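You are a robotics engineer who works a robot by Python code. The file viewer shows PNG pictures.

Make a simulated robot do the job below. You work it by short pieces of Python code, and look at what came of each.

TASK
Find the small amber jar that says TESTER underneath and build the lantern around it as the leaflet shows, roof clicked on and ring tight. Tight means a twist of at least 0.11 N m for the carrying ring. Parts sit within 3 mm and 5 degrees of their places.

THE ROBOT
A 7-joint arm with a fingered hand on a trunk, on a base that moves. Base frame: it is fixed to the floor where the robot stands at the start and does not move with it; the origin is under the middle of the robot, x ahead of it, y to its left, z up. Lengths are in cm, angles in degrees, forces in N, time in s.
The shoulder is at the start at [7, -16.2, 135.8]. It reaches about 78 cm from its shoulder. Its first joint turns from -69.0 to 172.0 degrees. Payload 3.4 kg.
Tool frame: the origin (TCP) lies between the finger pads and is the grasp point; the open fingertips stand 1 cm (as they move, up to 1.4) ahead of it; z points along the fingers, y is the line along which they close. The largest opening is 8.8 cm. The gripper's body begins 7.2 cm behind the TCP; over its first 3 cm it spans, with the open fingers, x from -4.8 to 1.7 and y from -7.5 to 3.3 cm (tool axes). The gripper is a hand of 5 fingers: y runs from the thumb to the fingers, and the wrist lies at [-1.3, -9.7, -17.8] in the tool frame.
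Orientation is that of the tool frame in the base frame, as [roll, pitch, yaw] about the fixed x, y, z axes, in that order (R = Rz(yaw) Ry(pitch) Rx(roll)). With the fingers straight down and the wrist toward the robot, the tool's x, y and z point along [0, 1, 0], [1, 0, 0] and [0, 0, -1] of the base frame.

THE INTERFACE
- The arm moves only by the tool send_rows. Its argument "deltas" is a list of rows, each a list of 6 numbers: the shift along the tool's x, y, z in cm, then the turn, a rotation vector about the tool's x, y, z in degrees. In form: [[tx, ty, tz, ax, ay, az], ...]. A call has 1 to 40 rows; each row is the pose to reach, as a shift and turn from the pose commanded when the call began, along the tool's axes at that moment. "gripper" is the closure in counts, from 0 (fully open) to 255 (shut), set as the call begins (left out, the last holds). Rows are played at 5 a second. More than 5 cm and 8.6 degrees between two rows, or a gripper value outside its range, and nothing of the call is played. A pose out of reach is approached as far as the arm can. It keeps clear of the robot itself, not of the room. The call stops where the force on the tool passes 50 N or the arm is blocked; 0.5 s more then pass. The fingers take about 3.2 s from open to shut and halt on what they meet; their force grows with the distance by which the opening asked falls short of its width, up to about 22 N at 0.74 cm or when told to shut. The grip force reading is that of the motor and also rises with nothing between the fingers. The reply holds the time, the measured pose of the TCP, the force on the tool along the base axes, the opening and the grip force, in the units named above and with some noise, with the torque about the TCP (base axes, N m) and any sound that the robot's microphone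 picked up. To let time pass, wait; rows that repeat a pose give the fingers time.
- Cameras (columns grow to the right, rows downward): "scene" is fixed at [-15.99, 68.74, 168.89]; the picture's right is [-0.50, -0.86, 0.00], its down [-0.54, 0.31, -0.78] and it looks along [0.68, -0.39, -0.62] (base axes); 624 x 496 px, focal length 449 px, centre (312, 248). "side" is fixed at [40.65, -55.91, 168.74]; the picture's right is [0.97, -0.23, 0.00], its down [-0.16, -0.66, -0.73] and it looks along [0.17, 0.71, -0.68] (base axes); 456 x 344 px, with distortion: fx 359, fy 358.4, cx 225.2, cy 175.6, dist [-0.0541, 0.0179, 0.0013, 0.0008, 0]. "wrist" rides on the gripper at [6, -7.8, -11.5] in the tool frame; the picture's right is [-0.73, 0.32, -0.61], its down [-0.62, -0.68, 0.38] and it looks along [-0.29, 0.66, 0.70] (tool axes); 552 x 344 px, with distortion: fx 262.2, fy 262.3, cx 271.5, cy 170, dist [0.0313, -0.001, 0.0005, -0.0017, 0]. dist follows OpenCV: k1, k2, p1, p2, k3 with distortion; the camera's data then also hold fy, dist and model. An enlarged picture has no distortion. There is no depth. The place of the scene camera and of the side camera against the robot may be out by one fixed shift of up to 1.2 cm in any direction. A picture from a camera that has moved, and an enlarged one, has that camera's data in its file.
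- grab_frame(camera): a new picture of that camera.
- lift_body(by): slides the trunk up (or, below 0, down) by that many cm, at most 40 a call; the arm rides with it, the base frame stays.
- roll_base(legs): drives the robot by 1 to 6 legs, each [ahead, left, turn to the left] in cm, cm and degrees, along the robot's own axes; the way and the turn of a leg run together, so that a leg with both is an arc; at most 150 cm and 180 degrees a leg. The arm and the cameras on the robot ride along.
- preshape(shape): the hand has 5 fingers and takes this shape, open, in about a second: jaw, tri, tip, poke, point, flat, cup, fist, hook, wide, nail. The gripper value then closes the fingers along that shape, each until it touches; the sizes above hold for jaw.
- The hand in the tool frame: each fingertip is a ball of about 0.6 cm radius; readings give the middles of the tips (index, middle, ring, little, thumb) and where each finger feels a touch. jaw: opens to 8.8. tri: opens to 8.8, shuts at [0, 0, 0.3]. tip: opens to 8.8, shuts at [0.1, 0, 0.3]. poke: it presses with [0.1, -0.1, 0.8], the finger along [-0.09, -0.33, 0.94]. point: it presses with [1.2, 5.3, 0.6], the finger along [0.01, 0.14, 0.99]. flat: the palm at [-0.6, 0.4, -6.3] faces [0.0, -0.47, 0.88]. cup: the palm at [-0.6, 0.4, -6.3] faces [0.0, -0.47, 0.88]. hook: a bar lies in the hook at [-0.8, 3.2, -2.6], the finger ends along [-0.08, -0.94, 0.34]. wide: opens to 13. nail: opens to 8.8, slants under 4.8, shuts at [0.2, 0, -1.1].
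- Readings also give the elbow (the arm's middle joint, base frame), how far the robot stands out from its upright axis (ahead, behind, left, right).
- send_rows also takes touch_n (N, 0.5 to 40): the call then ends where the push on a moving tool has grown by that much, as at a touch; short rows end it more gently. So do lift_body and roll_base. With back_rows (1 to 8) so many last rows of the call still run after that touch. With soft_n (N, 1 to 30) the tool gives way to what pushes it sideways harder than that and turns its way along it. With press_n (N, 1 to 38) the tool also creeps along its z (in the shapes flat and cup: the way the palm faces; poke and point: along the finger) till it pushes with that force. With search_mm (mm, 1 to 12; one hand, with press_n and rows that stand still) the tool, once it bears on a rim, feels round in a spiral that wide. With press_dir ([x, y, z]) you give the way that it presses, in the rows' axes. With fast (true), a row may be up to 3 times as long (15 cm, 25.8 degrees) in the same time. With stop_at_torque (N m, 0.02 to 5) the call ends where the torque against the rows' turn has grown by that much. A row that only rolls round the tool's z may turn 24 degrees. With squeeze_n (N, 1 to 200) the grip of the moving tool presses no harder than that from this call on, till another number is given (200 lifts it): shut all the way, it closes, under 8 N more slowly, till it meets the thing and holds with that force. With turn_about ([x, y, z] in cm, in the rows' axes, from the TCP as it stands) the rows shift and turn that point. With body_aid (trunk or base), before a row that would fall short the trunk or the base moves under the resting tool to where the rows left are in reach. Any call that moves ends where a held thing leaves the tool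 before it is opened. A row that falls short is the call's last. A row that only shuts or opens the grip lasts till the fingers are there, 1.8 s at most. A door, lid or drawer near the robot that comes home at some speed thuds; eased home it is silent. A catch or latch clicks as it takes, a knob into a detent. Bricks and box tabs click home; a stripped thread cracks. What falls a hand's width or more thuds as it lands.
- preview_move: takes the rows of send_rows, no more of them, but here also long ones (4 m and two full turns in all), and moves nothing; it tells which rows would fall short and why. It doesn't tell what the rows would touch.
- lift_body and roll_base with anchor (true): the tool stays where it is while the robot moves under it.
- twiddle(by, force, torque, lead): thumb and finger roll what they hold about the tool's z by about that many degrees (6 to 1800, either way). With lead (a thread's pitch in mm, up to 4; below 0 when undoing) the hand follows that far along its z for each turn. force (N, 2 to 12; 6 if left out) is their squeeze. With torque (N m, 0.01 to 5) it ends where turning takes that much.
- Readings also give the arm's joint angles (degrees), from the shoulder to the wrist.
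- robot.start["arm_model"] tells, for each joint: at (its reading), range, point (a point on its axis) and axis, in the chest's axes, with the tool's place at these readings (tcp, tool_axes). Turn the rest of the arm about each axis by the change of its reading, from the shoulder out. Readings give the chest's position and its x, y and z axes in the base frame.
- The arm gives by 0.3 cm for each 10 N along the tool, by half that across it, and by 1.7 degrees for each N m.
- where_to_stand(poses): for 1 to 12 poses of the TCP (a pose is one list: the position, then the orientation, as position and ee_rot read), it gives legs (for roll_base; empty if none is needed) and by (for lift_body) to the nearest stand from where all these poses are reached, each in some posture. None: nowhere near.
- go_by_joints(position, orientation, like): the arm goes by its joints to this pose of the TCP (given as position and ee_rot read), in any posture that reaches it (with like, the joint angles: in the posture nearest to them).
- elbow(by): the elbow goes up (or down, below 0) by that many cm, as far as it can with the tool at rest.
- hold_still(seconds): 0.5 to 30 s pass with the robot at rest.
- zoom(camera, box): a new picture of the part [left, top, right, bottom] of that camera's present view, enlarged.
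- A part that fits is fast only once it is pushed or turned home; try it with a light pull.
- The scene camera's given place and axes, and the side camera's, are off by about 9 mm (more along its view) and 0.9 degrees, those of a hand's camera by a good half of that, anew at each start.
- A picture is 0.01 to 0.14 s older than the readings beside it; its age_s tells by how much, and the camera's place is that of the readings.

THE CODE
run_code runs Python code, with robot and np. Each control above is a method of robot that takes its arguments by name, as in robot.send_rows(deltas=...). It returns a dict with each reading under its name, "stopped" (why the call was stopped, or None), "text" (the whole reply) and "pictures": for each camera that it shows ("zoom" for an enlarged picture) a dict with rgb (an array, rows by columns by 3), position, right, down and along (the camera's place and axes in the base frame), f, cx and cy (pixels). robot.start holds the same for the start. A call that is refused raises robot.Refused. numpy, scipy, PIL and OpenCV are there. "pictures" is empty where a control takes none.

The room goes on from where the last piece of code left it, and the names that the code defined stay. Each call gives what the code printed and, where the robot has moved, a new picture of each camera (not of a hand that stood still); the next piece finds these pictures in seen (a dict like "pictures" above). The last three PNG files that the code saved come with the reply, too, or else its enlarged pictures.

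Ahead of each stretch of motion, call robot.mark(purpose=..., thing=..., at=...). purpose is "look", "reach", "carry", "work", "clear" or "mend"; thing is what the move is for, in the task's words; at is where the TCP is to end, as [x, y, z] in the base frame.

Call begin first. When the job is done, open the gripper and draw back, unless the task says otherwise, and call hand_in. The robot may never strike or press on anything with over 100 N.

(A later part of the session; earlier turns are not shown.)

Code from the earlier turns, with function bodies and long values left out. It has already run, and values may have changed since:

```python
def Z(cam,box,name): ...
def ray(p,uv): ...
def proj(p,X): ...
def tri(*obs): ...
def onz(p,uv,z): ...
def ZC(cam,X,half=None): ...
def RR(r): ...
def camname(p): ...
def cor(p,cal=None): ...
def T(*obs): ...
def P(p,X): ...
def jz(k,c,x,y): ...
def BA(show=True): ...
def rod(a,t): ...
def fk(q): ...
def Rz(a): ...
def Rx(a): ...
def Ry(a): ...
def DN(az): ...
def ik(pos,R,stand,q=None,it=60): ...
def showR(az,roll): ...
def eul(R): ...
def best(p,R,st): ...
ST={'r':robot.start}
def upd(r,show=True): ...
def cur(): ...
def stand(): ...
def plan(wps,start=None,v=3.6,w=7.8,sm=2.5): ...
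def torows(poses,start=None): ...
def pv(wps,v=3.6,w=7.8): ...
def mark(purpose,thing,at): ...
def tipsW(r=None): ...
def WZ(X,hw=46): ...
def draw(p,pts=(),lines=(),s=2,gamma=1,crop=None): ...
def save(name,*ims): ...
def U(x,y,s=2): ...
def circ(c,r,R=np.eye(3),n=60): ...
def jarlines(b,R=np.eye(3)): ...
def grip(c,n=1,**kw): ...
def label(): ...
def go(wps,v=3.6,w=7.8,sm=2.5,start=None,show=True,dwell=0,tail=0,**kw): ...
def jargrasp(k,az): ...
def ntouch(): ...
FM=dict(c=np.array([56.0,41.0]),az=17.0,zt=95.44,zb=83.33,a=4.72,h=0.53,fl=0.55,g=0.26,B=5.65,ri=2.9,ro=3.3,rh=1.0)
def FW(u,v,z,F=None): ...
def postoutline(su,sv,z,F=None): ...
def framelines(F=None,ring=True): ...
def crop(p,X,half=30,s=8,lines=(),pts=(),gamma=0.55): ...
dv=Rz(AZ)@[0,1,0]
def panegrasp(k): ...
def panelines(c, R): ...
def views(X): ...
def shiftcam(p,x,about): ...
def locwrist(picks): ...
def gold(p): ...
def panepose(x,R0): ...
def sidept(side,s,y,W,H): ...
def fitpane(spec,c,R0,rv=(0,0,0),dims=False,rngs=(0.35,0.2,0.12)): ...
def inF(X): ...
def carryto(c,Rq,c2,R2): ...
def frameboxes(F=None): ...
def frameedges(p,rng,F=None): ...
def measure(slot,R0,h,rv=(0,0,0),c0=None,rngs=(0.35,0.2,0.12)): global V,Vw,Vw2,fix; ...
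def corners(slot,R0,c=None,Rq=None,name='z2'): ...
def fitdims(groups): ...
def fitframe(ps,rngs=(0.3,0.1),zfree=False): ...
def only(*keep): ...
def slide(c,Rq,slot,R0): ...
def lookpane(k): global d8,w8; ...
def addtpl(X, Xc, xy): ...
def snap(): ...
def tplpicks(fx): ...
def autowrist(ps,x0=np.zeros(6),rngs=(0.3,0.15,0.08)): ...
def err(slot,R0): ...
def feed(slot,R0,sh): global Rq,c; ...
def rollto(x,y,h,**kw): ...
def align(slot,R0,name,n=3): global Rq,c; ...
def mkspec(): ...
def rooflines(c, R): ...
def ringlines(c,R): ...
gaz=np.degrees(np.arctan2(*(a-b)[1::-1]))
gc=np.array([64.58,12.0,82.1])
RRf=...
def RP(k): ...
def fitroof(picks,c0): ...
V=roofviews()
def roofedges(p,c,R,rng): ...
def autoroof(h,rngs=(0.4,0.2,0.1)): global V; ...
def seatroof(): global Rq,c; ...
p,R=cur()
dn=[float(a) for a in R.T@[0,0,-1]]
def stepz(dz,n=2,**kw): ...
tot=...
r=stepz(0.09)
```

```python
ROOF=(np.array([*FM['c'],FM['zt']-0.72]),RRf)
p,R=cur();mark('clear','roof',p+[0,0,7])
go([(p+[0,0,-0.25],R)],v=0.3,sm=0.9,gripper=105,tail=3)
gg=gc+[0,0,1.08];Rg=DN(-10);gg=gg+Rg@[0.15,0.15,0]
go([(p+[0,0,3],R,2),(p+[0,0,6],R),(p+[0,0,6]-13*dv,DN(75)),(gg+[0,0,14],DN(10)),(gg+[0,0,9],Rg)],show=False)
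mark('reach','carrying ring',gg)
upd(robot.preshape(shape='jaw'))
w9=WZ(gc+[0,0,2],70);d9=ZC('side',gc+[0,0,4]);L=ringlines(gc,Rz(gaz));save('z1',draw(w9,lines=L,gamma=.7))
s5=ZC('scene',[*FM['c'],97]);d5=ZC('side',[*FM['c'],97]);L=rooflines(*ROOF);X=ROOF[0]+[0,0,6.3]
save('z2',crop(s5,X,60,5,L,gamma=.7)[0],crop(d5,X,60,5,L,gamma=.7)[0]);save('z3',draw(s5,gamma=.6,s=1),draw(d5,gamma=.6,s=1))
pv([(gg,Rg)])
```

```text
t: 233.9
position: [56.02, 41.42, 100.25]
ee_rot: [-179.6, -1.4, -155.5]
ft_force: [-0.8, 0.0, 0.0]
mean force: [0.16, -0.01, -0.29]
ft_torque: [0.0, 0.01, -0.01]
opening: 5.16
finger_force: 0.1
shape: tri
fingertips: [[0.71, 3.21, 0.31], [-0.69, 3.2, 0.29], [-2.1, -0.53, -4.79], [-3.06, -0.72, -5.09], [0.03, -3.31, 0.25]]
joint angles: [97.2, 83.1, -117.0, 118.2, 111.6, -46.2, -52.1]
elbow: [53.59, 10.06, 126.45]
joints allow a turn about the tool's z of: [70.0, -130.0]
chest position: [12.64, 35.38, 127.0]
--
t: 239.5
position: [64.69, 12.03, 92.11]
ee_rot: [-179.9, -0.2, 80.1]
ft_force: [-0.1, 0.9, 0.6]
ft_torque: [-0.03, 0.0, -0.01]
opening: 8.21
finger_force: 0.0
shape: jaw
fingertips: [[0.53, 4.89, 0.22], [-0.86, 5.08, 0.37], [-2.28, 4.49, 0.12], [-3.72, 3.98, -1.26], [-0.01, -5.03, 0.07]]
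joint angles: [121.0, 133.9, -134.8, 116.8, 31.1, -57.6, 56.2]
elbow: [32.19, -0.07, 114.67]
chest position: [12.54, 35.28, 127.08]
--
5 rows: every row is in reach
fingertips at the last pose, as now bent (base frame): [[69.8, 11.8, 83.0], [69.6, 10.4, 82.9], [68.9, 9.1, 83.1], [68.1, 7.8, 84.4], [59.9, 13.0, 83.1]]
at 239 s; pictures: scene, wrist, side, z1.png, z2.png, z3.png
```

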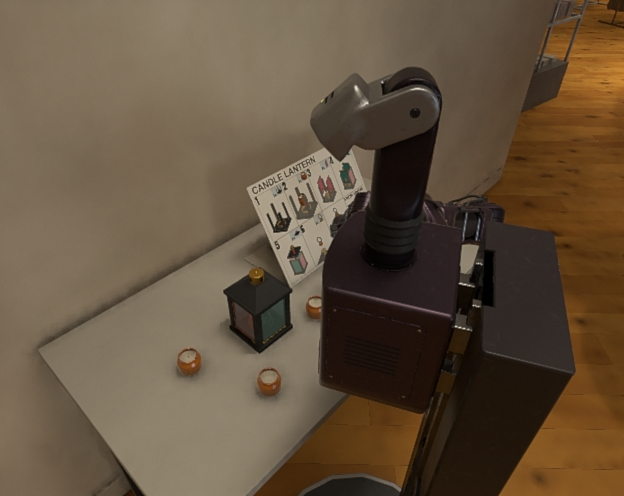

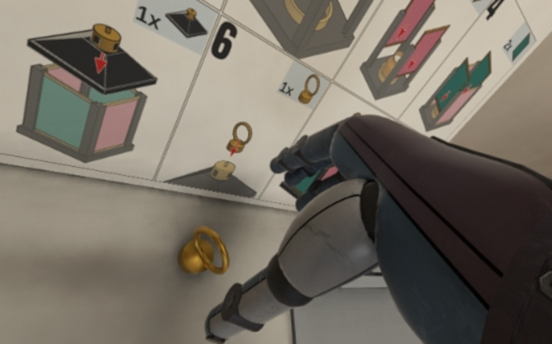

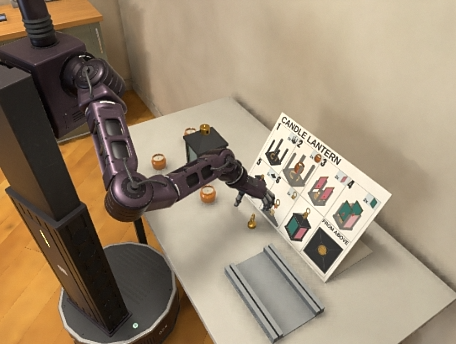

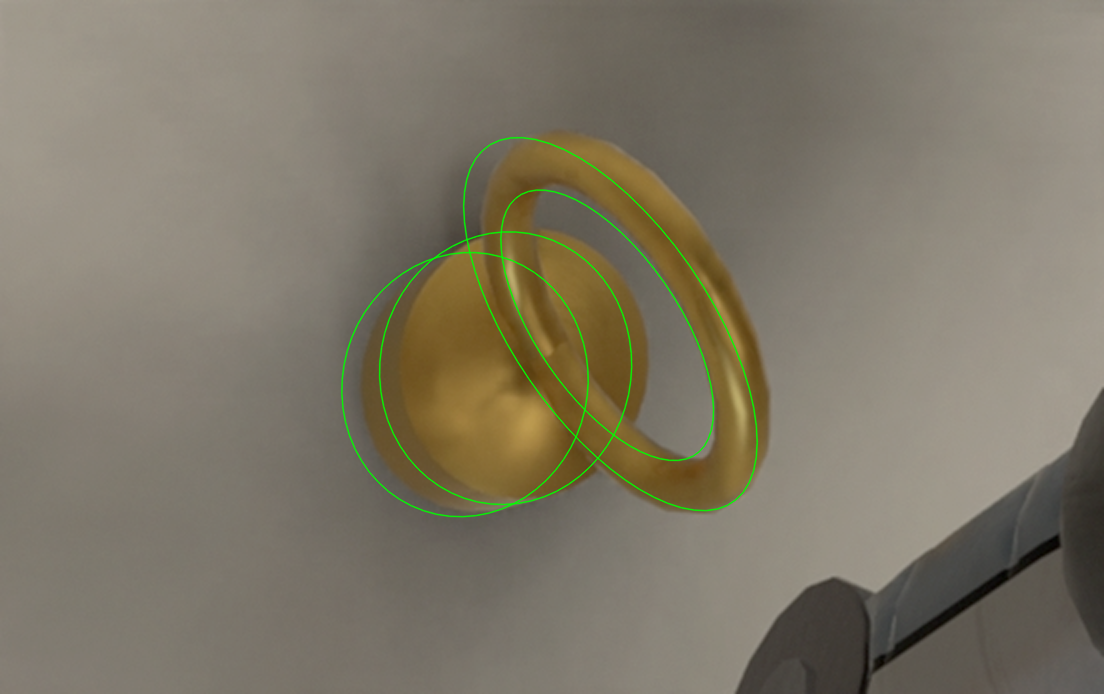

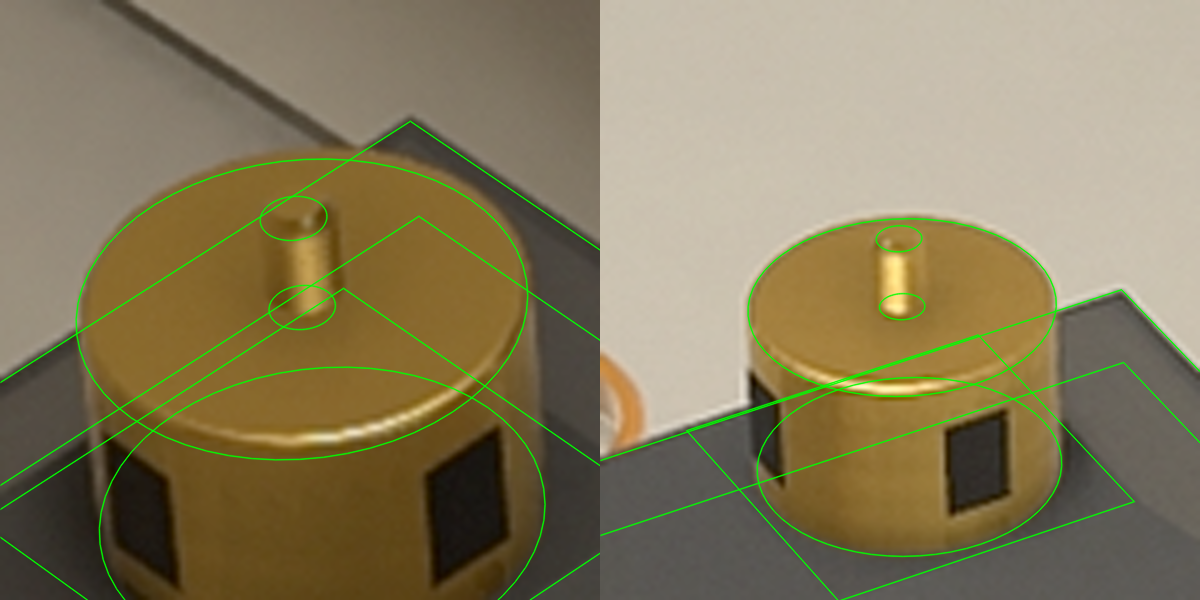

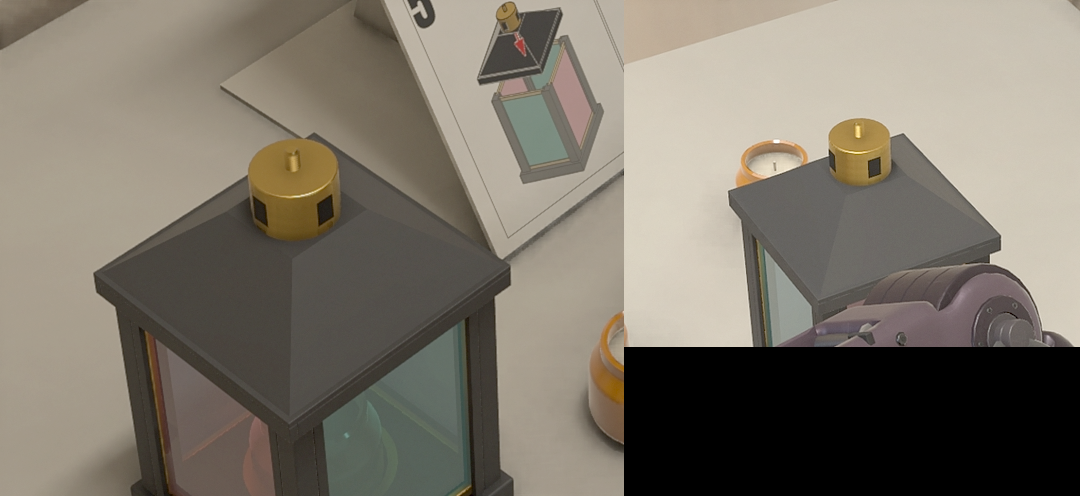

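```python
q1=crop(s5,X,60,5)[1];q2=crop(d5,X,60,5)[1]
KN,er=T((q1,U(306,297,5)),(q2,U(302,303,5)));print(KN,er,inF(KN))
gw=onz(cor(w9),U(524,365),82.1+1.05);print(gw)
gg=np.r_[gw[:2],83.22]+Rg@[0.17,0.15,0]
go([(gg+[0,0,5.5],Rg,1.2),(gg+[0,0,1],Rg,1.0),(gg,Rg,0.4)],sm=2,gripper=135)
w9=WZ(gc+[0,0,2],90);d9=ZC('side',gc+[0,0,2]);L=ringlines(gc,Rz(gaz));save('z1',draw(w9,tipsW(),lines=L[:2],gamma=.7));save('z2',crop(d9,gc+[0,0,2.5],100,4,L[:2],tipsW(),gamma=.7)[0]);print(gg)
```

```text
[ 55.93  40.97 101.04] 0.004334847336914232 [-0.01 -0.04  5.61]
[64.62 11.86 83.15]
t: 243.1
position: [64.89, 11.93, 83.14]
ee_rot: [-179.9, -0.2, 80.1]
ft_force: [-0.4, 0.2, 0.0]
ft_torque: [-0.02, 0.02, 0.03]
opening: 4.11
finger_force: 0.0
shape: jaw
fingertips: [[0.56, 2.63, 0.45], [-0.94, 2.7, 0.24], [-2.26, 2.67, 0.03], [-3.49, 2.91, -1.02], [-0.02, -2.63, 0.21]]
joint angles: [138.4, 144.0, -146.6, 102.3, 22.7, -50.5, 44.7]
elbow: [30.96, 4.54, 107.58]
joints allow a turn about the tool's z of: [10.0, -100.0]
chest position: [12.53, 35.3, 127.13]
--
[64.8  12.   83.22]
at 243 s; pictures: scene, wrist, side, z1.png, z2.png
```

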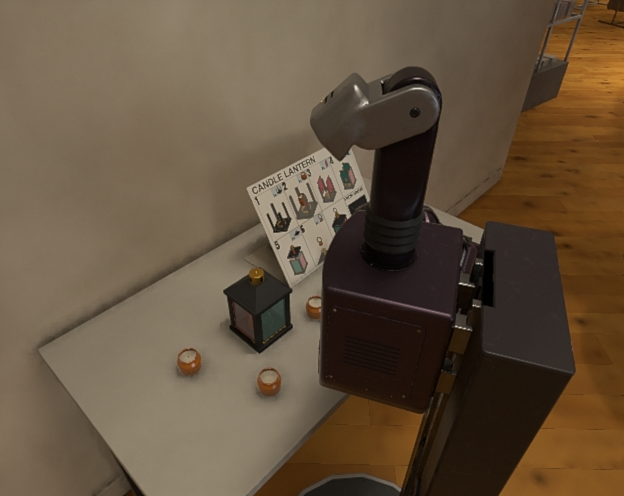

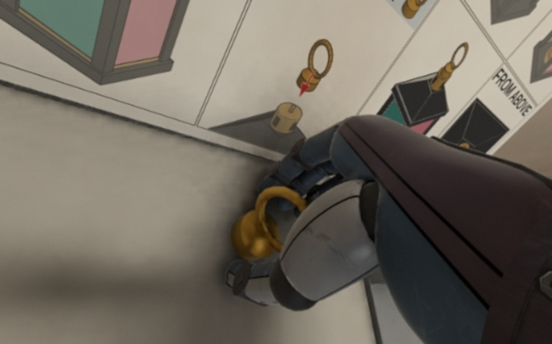

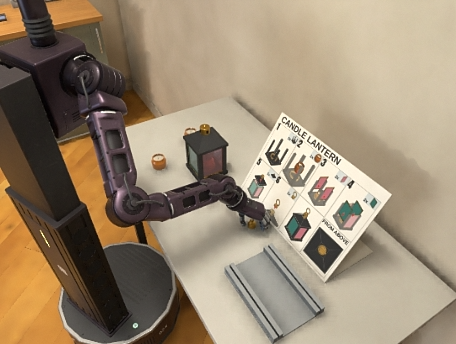

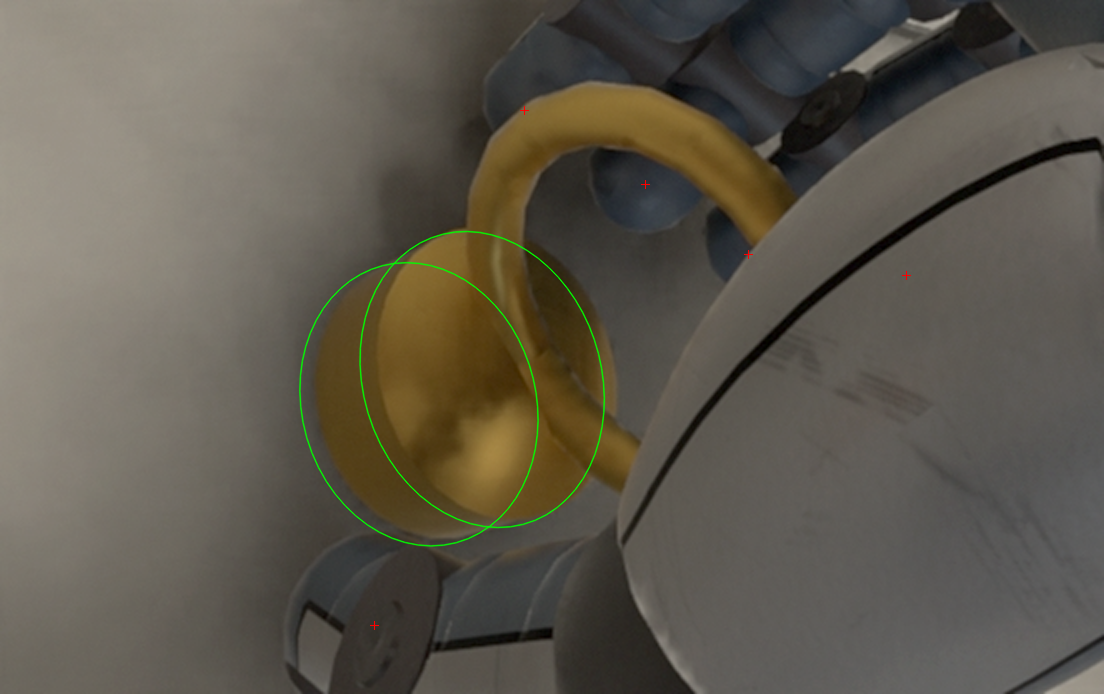

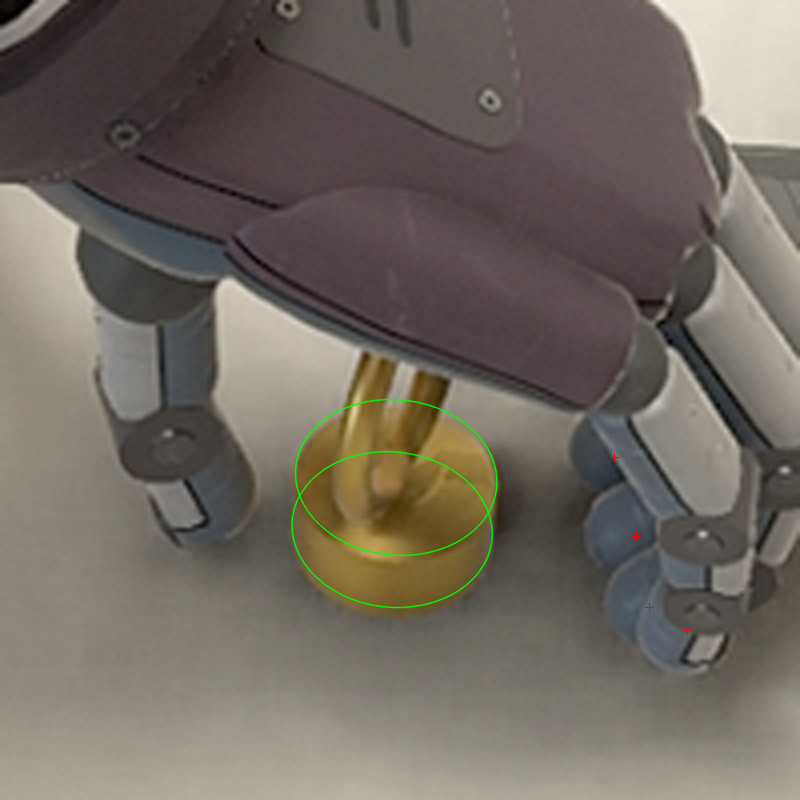

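```python
grip(255,squeeze_n=7.5)
GG=cur()
w9=WZ(gc+[0,0,2],90);d9=ZC('side',gc+[0,0,2]);save('z1',draw(w9,tipsW(),lines=L[:2],gamma=.7));save('z2',crop(d9,gc+[0,0,2.5],100,4,L[:2],tipsW(),gamma=.7)[0])
for aend in(150,160):
    tp=KN+[0,0,1.6]+Rz(aend+10)@(GG[0]-gc)
    wps=[(GG[0]+[0,0,3],GG[1],1.5),(GG[0]+[0,0,10],GG[1]),(GG[0]+[-3,6,23],DN(45)),(tp+[0,0,3],DN(aend)),(tp,DN(aend),1.0)]
    pv(wps);pv(wps+[(tp,DN(aend-110))])
```

```text
t: 244.8
position: [64.94, 11.94, 83.19]
ee_rot: [-179.9, -0.2, 80.1]
ft_force: [0.8, -0.6, -0.1]
mean force: [-0.08, 0.1, 0.18]
ft_torque: [0.0, -0.01, 0.0]
opening: 1.7
finger_force: 7.2
shape: jaw
fingertips: [[0.55, 1.49, 0.39], [-0.79, 1.58, 0.44], [-2.3, 0.76, 0.01], [-3.63, 0.94, -0.98], [-0.01, -1.67, 0.3]]
touch: [[0.34, 1.13, 0.35], [-0.78, 1.15, 0.2], -, -, [0.06, -1.2, 0.18]]
joint angles: [138.4, 143.9, -146.6, 102.3, 22.7, -50.5, 44.8]
elbow: [31.1, 4.41, 107.64]
joints allow a turn about the tool's z of: [10.0, -100.0]
chest position: [12.54, 35.3, 127.13]
--
30 rows: every row is in reach
fingertips at the last pose, as now bent (base frame): [[54.0, 41.7, 103.2], [54.7, 42.9, 103.2], [56.1, 43.7, 103.6], [56.5, 45.0, 104.6], [57.1, 40.5, 103.3]]
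45 rows: would fall short: row 22, 23 (row 22: joint 4 at its end (1 is at the shoulder); short by 0.1 cm and 7.0 degrees; the last pose is in reach with the trunk moved by 5.0 cm; with body_aid the robot looks for a place from which the rows are in reach)
fingertips at the last pose, as now bent (base frame): [[56.4, 42.7, 103.2], [57.4, 41.7, 103.2], [57.7, 40.1, 103.6], [58.7, 39.2, 104.6], [54.3, 40.3, 103.3]]
32 rows: every row is in reach
fingertips at the last pose, as now bent (base frame): [[54.0, 41.3, 103.2], [54.4, 42.7, 103.2], [55.6, 43.7, 103.6], [55.9, 45.0, 104.6], [57.2, 40.7, 103.3]]
46 rows: would fall short: row 23 (row 23: joint 4 at its end (1 is at the shoulder); short by 0.1 cm and 3.0 degrees; the last pose is in reach with the trunk moved by 5.0 cm; with body_aid the robot looks for a place from which the rows are in reach)
fingertips at the last pose, as now bent (base frame): [[56.1, 42.8, 103.2], [57.3, 41.9, 103.2], [57.8, 40.4, 103.6], [59.0, 39.7, 104.6], [54.5, 40.0, 103.3]]
at 245 s; pictures: scene, wrist, side, z1.png, z2.png
```

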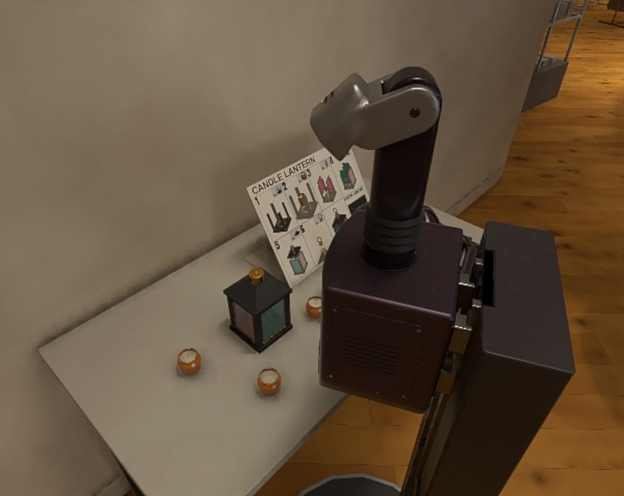

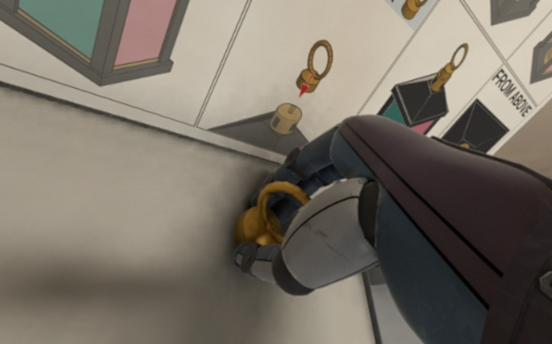

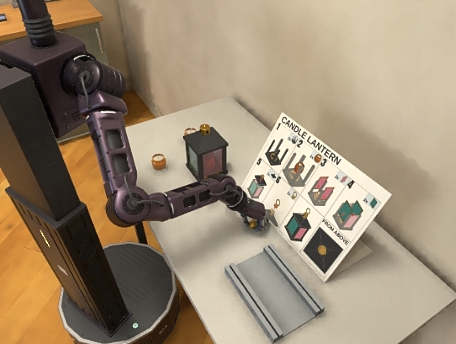

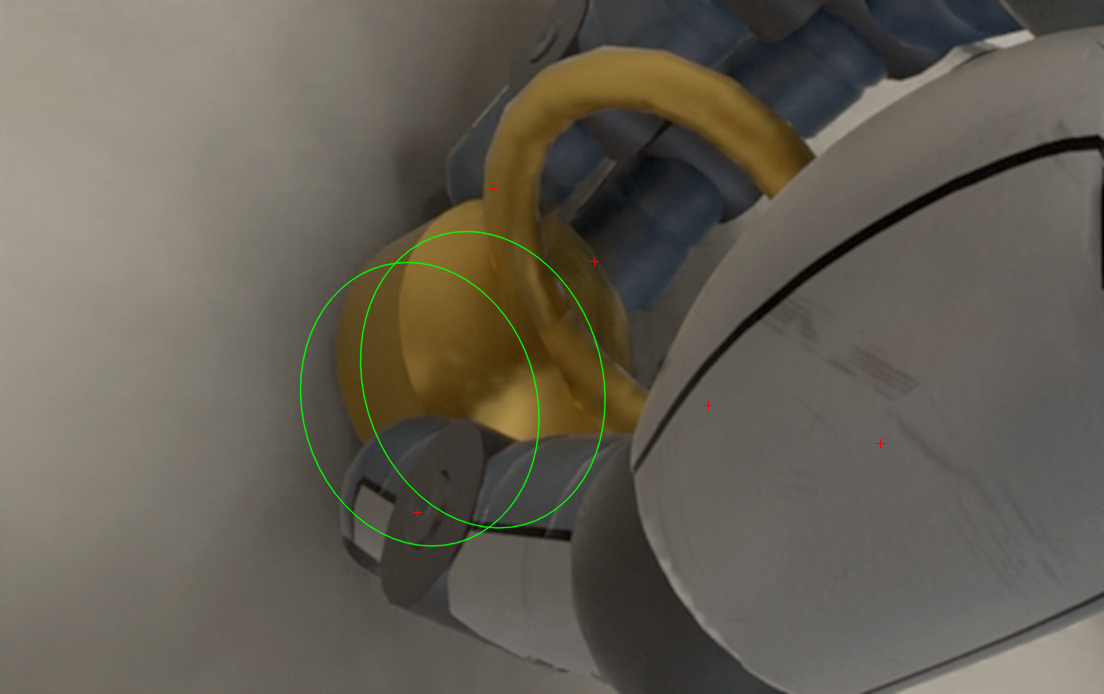

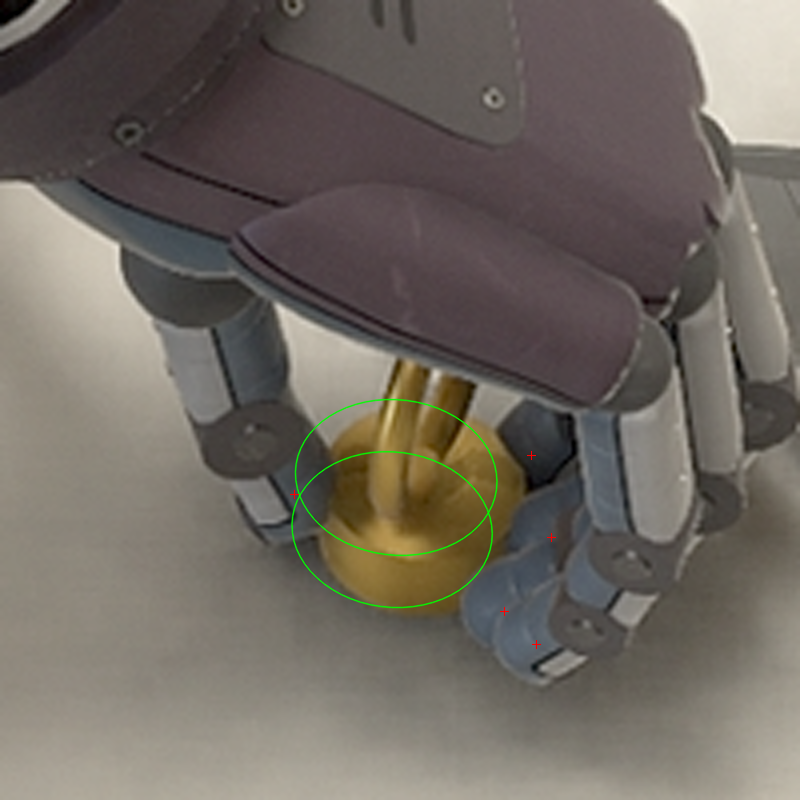

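```python
NT=np.array([-0.15,-0.02,1.05]);aend=160
tp=KN+[0,0,1.6]-DN(aend)@NT
mark('carry','carrying ring',tp-[0,0,0.8])
upd(robot.lift_body(by=8))
p,R=cur()
wps=[(p+[0,0,4],R),(p+[-3,6,15],DN(45)),(tp+[0,0,3],DN(aend-10)),(tp,DN(aend),1.0)]
pv(wps+[(tp,DN(aend-125))])
assert ntouch()==3
go(wps)
def nutviews(X): return ZC('scene',X+[0,0,2]),ZC('side',X+[0,0,2]),WZ(X+[0,0,1.5],85)
def knoblines(): return [circ(KN,1.7)]
def shownut(c,R,ring=False):
    global V
    L=ringlines(c,R)[:4 if ring else 2]+knoblines()
    save('z1',crop(V[0],KN+[0,0,2],100,4,L,gamma=.7)[0],crop(V[1],KN+[0,0,2],80,5,L,gamma=.7)[0]);save('z2',draw(V[2],lines=L,gamma=.7))
V=nutviews(KN);p,R=cur();shownut(p+R@NT,Rz(gaz+aend+10),True)
```

```text
t: 246.4
position: [64.98, 11.94, 91.14]
ee_rot: [-179.9, -0.2, 80.1]
ft_force: [0.2, -0.1, -0.2]
ft_torque: [0.01, 0.0, 0.02]
opening: 1.59
finger_force: 7.4
shape: jaw
fingertips: [[0.58, 1.48, 0.48], [-0.79, 1.58, 0.44], [-2.3, 0.76, 0.01], [-3.63, 0.94, -0.98], [-0.01, -1.67, 0.3]]
touch: [[0.45, 1.03, 0.37], [-0.72, 1.22, 0.39], -, -, [0.09, -1.3, 0.19]]
joint angles: [138.5, 144.0, -146.5, 102.3, 22.7, -50.7, 44.6]
elbow: [31.15, 4.47, 115.48]
chest position: [12.73, 35.27, 135.08]
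--
44 rows: every row is in reach
fingertips at the last pose, as now bent (base frame): [[56.8, 42.3, 103.2], [57.7, 41.1, 103.2], [57.8, 39.5, 103.6], [58.7, 38.6, 104.6], [54.5, 40.0, 103.3]]
t: 252.5
position: [56.01, 40.81, 103.66]
ee_rot: [-179.7, -0.4, -110.0]
ft_force: [0.3, 0.1, -0.6]
ft_torque: [0.01, 0.0, -0.04]
opening: 1.57
finger_force: 7.9
shape: jaw
fingertips: [[0.54, 1.52, 0.37], [-0.87, 1.59, 0.29], [-2.3, 0.76, 0.01], [-3.63, 0.94, -0.98], [-0.01, -1.67, 0.3]]
touch: [[0.35, 1.14, 0.29], [-0.76, 1.1, 0.27], -, -, [-0.14, -1.32, 0.12]]
joint angles: [88.4, 67.9, -115.7, 101.6, 124.1, -65.1, -100.7]
elbow: [57.54, 16.97, 133.37]
joints allow a turn about the tool's z of: [60.0, -130.0]
chest position: [12.69, 35.39, 135.12]
--
at 252 s; pictures: scene, wrist, side, z1.png, z2.png
```

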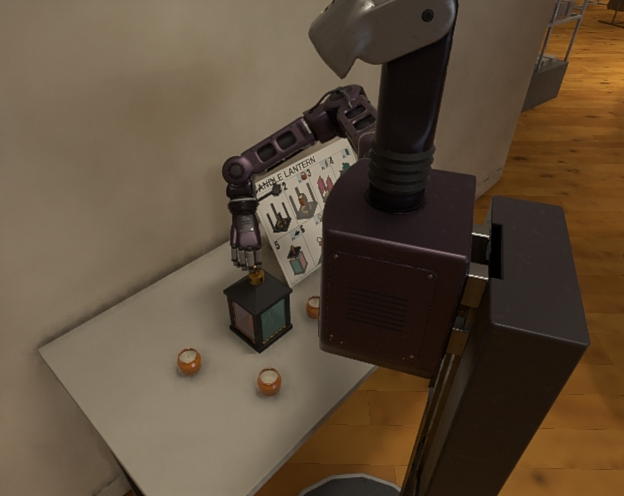

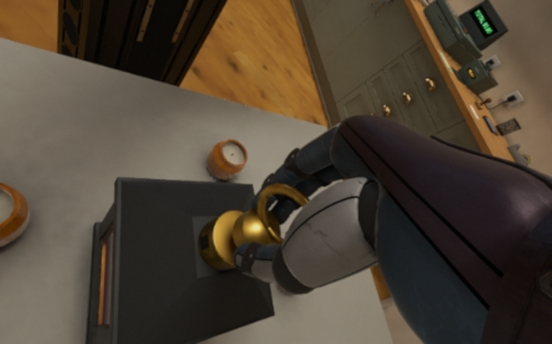

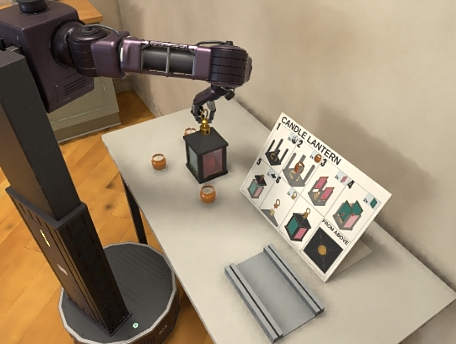

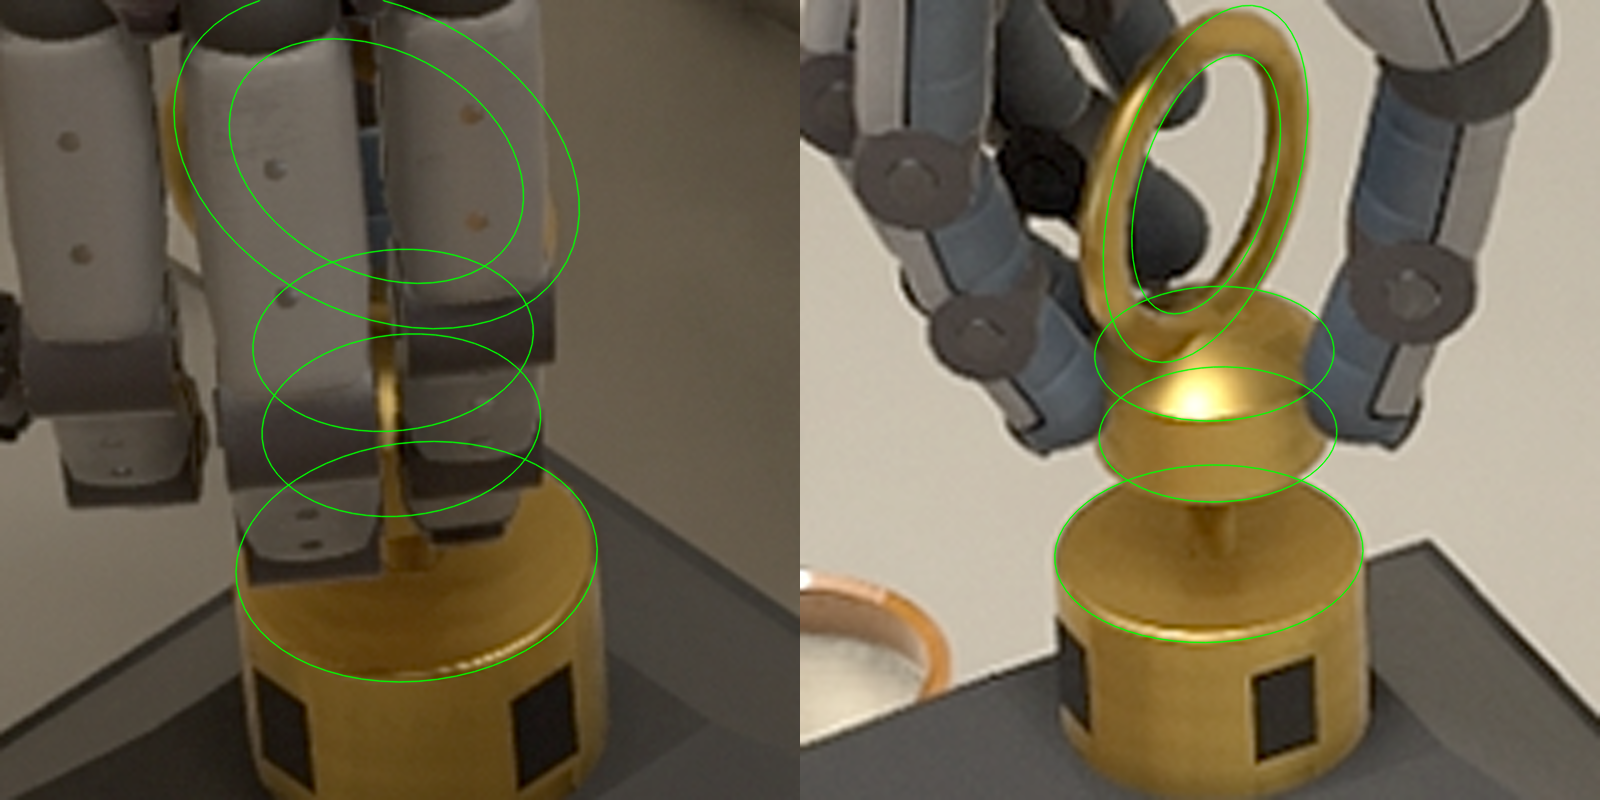

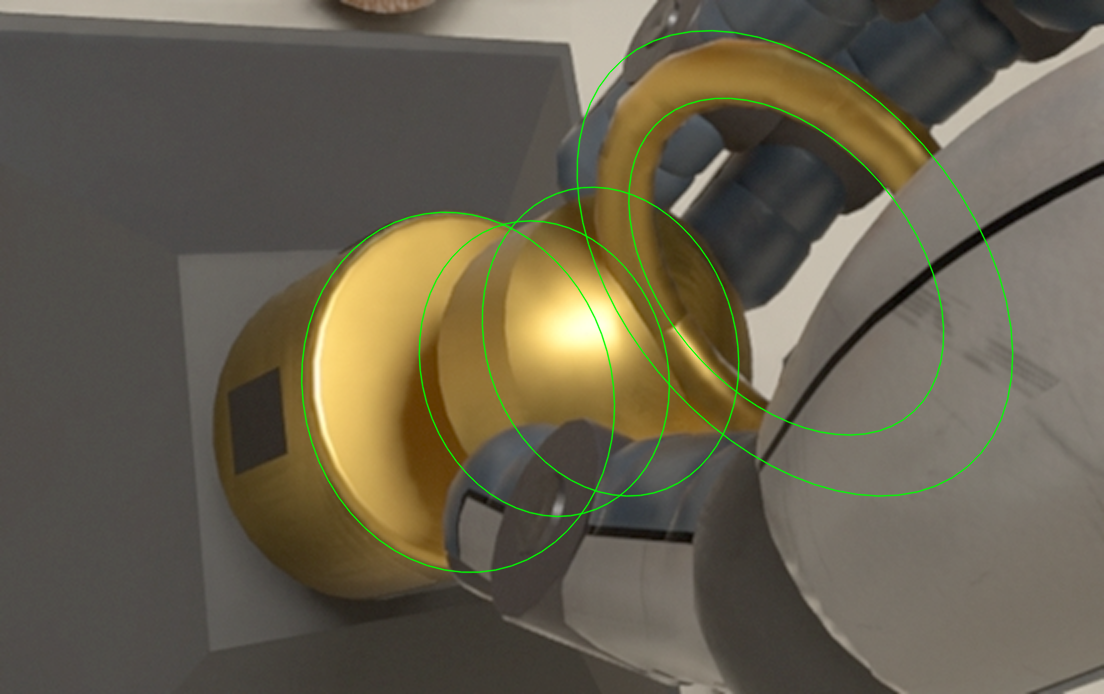

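```python
NT=np.array([-0.30,0.06,1.13])
p,R=cur();sh=np.array([-0.11,-0.15,0])
go([(p+sh+[0,0,-0.25],R,0.2),(p+sh+[0,0,-1.5],R,0.13)],sm=0.8,touch_n=2.0)
V=nutviews(KN);p2,R=cur();print(p2[2]-1.13-KN[2]);shownut(KN+[0,0,p2[2]-1.13-KN[2]],Rz(gaz+aend+10),True)
```

```text
t: 254.8
position: [55.96, 40.91, 102.62]
ee_rot: [-179.7, -0.4, -110.1]
ft_force: [-1.4, -0.9, -0.8]
ft_torque: [0.02, 0.01, 0.04]
opening: 1.54
finger_force: 6.9
shape: jaw
fingertips: [[0.44, 1.43, 0.41], [-0.87, 1.59, 0.29], [-2.3, 0.76, 0.01], [-3.63, 0.94, -0.98], [0.09, -1.72, 0.27]]
touch: [[0.38, 1.27, 0.26], [-0.68, 1.25, 0.35], -, -, [0.05, -1.39, 0.17]]
joint angles: [86.8, 67.5, -115.6, 100.8, 123.9, -64.2, -101.7]
elbow: [57.54, 17.12, 132.83]
joints allow a turn about the tool's z of: [60.0, -130.0]
chest position: [12.66, 35.38, 135.12]
stopped in row 9: the force on the tool changed by as much as was asked; the commanded pose now lies on the row's line, as far along as the tool got
--
0.4528707183904288
at 255 s; pictures: scene, wrist, side, z1.png, z2.png
```

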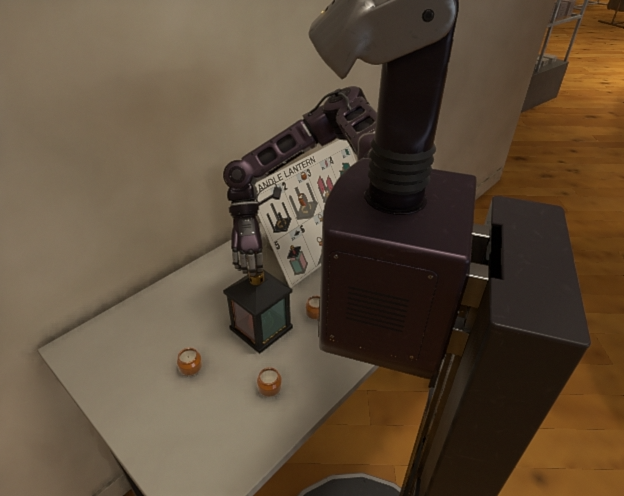

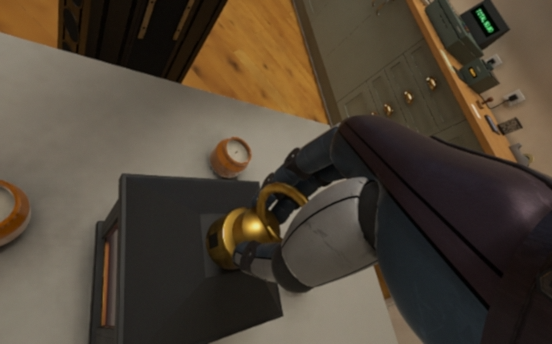

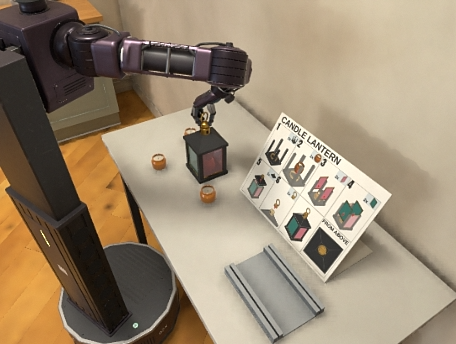

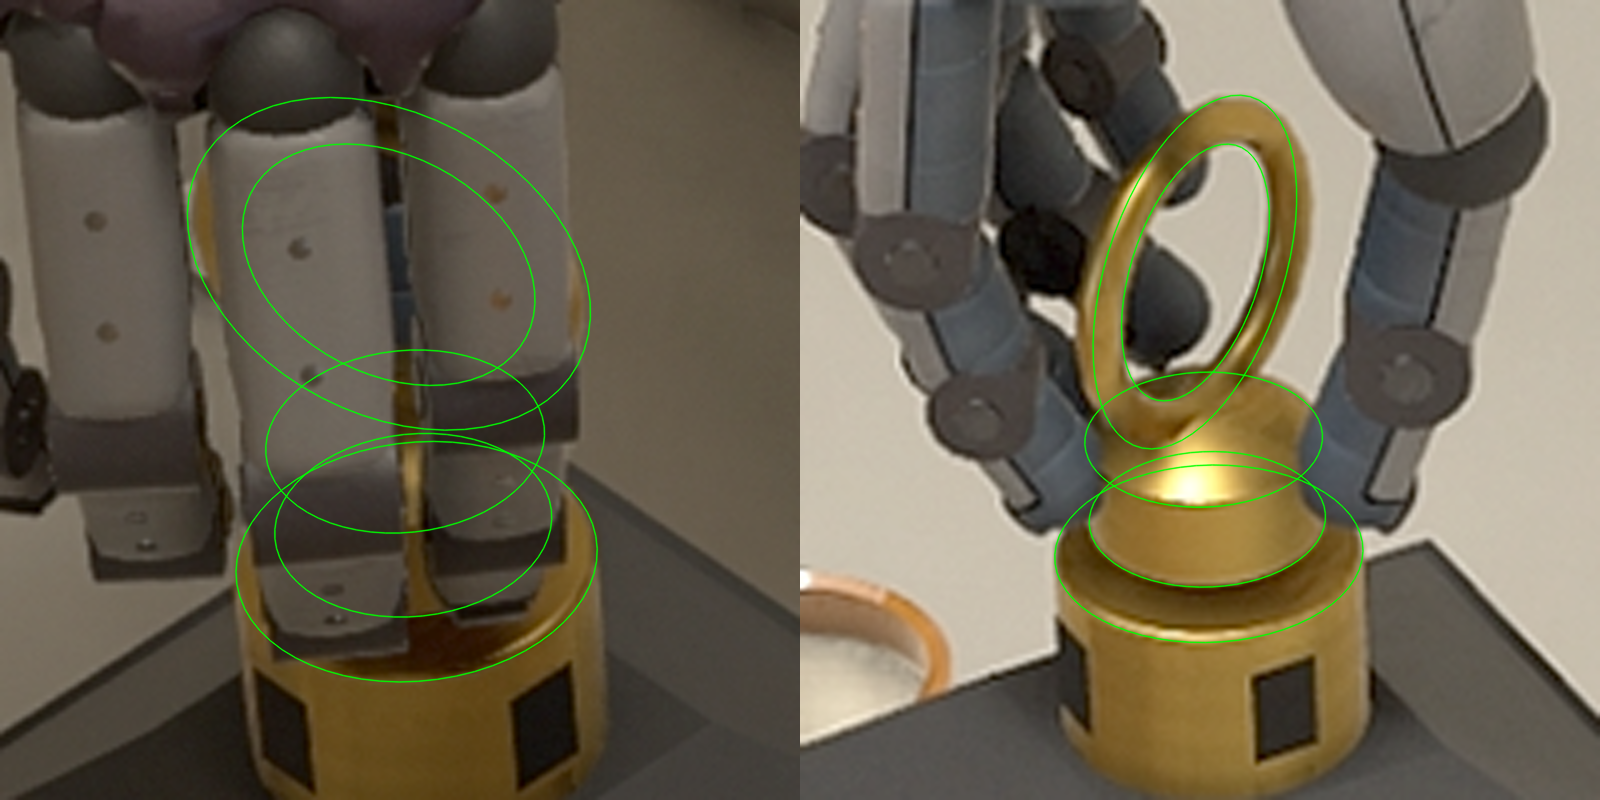

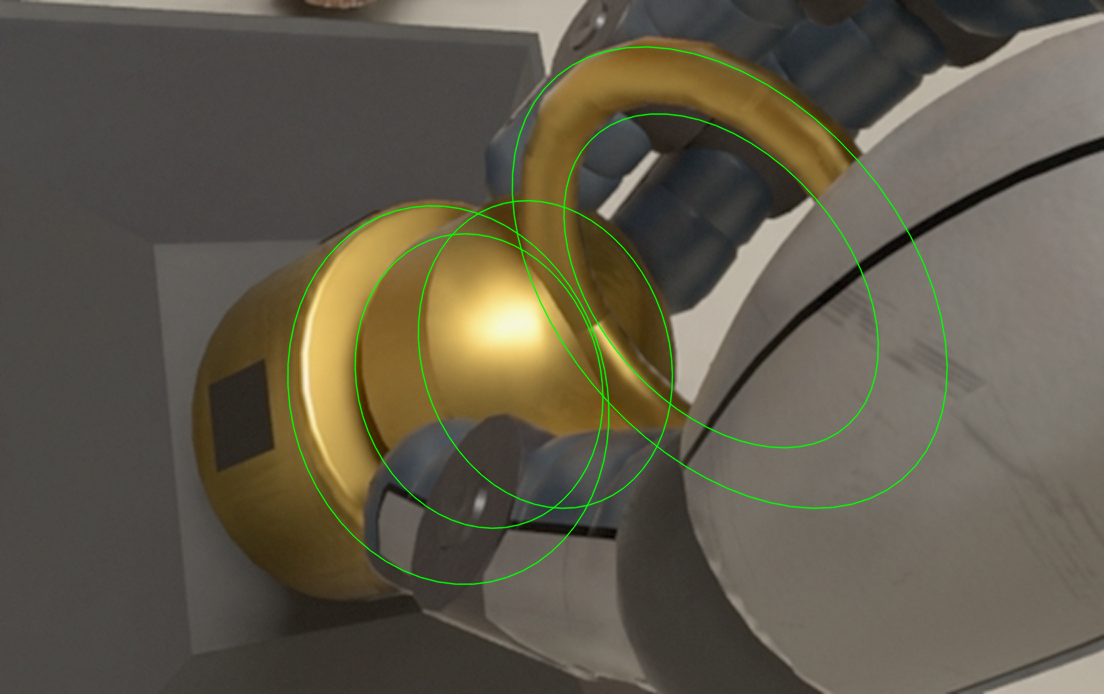

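```python
V=nutviews(KN)
p,R=cur(); c=p+R@NT
shownut(c,R)
lf=ZC('scene',np.array([76.5,22,100]),half=75)
save('z3',lf['rgb'])
for a in (60,100,125,150,-25,-60,-100):
    n=int(np.ceil(abs(a)/8))
    rows=[[0,0,0,0,0,a*(k+1)/n] for k in range(n)]
    print(a,robot.preview_move(deltas=rows)['text'])
```

```text
60 every row is in reach
fingertips at the last pose, as now bent (base frame): [[55.0, 42.2, 102.2], [56.4, 42.4, 102.3], [57.9, 42.0, 102.6], [59.1, 42.4, 103.6], [55.9, 39.1, 102.3]]
100 every row is in reach
fingertips at the last pose, as now bent (base frame): [[56.1, 42.3, 102.2], [57.3, 41.6, 102.3], [58.1, 40.3, 102.6], [59.4, 39.9, 103.6], [54.8, 39.4, 102.3]]
125 every row is in reach
fingertips at the last pose, as now bent (base frame): [[56.7, 42.1, 102.2], [57.5, 40.9, 102.3], [57.7, 39.4, 102.6], [58.6, 38.4, 103.6], [54.3, 39.9, 102.3]]
150 every row is in reach
fingertips at the last pose, as now bent (base frame): [[57.1, 41.5, 102.2], [57.4, 40.2, 102.3], [56.9, 38.7, 102.6], [57.4, 37.4, 103.6], [54.1, 40.6, 102.3]]
-25 every row is in reach
fingertips at the last pose, as now bent (base frame): [[54.3, 40.2, 102.2], [54.2, 41.6, 102.3], [54.8, 43.0, 102.6], [54.5, 44.3, 103.6], [57.5, 40.8, 102.3]]
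-60 every row is in reach
fingertips at the last pose, as now bent (base frame): [[54.9, 39.5, 102.2], [54.0, 40.5, 102.3], [53.7, 42.1, 102.6], [52.7, 42.9, 103.6], [57.1, 41.8, 102.3]]
-100 every row is in reach
fingertips at the last pose, as now bent (base frame): [[56.0, 39.2, 102.2], [54.6, 39.5, 102.3], [53.3, 40.4, 102.6], [52.0, 40.5, 103.6], [56.2, 42.5, 102.3]]
at 255 s; pictures: scene, wrist, side, z1.png, z2.png, z3.png
```

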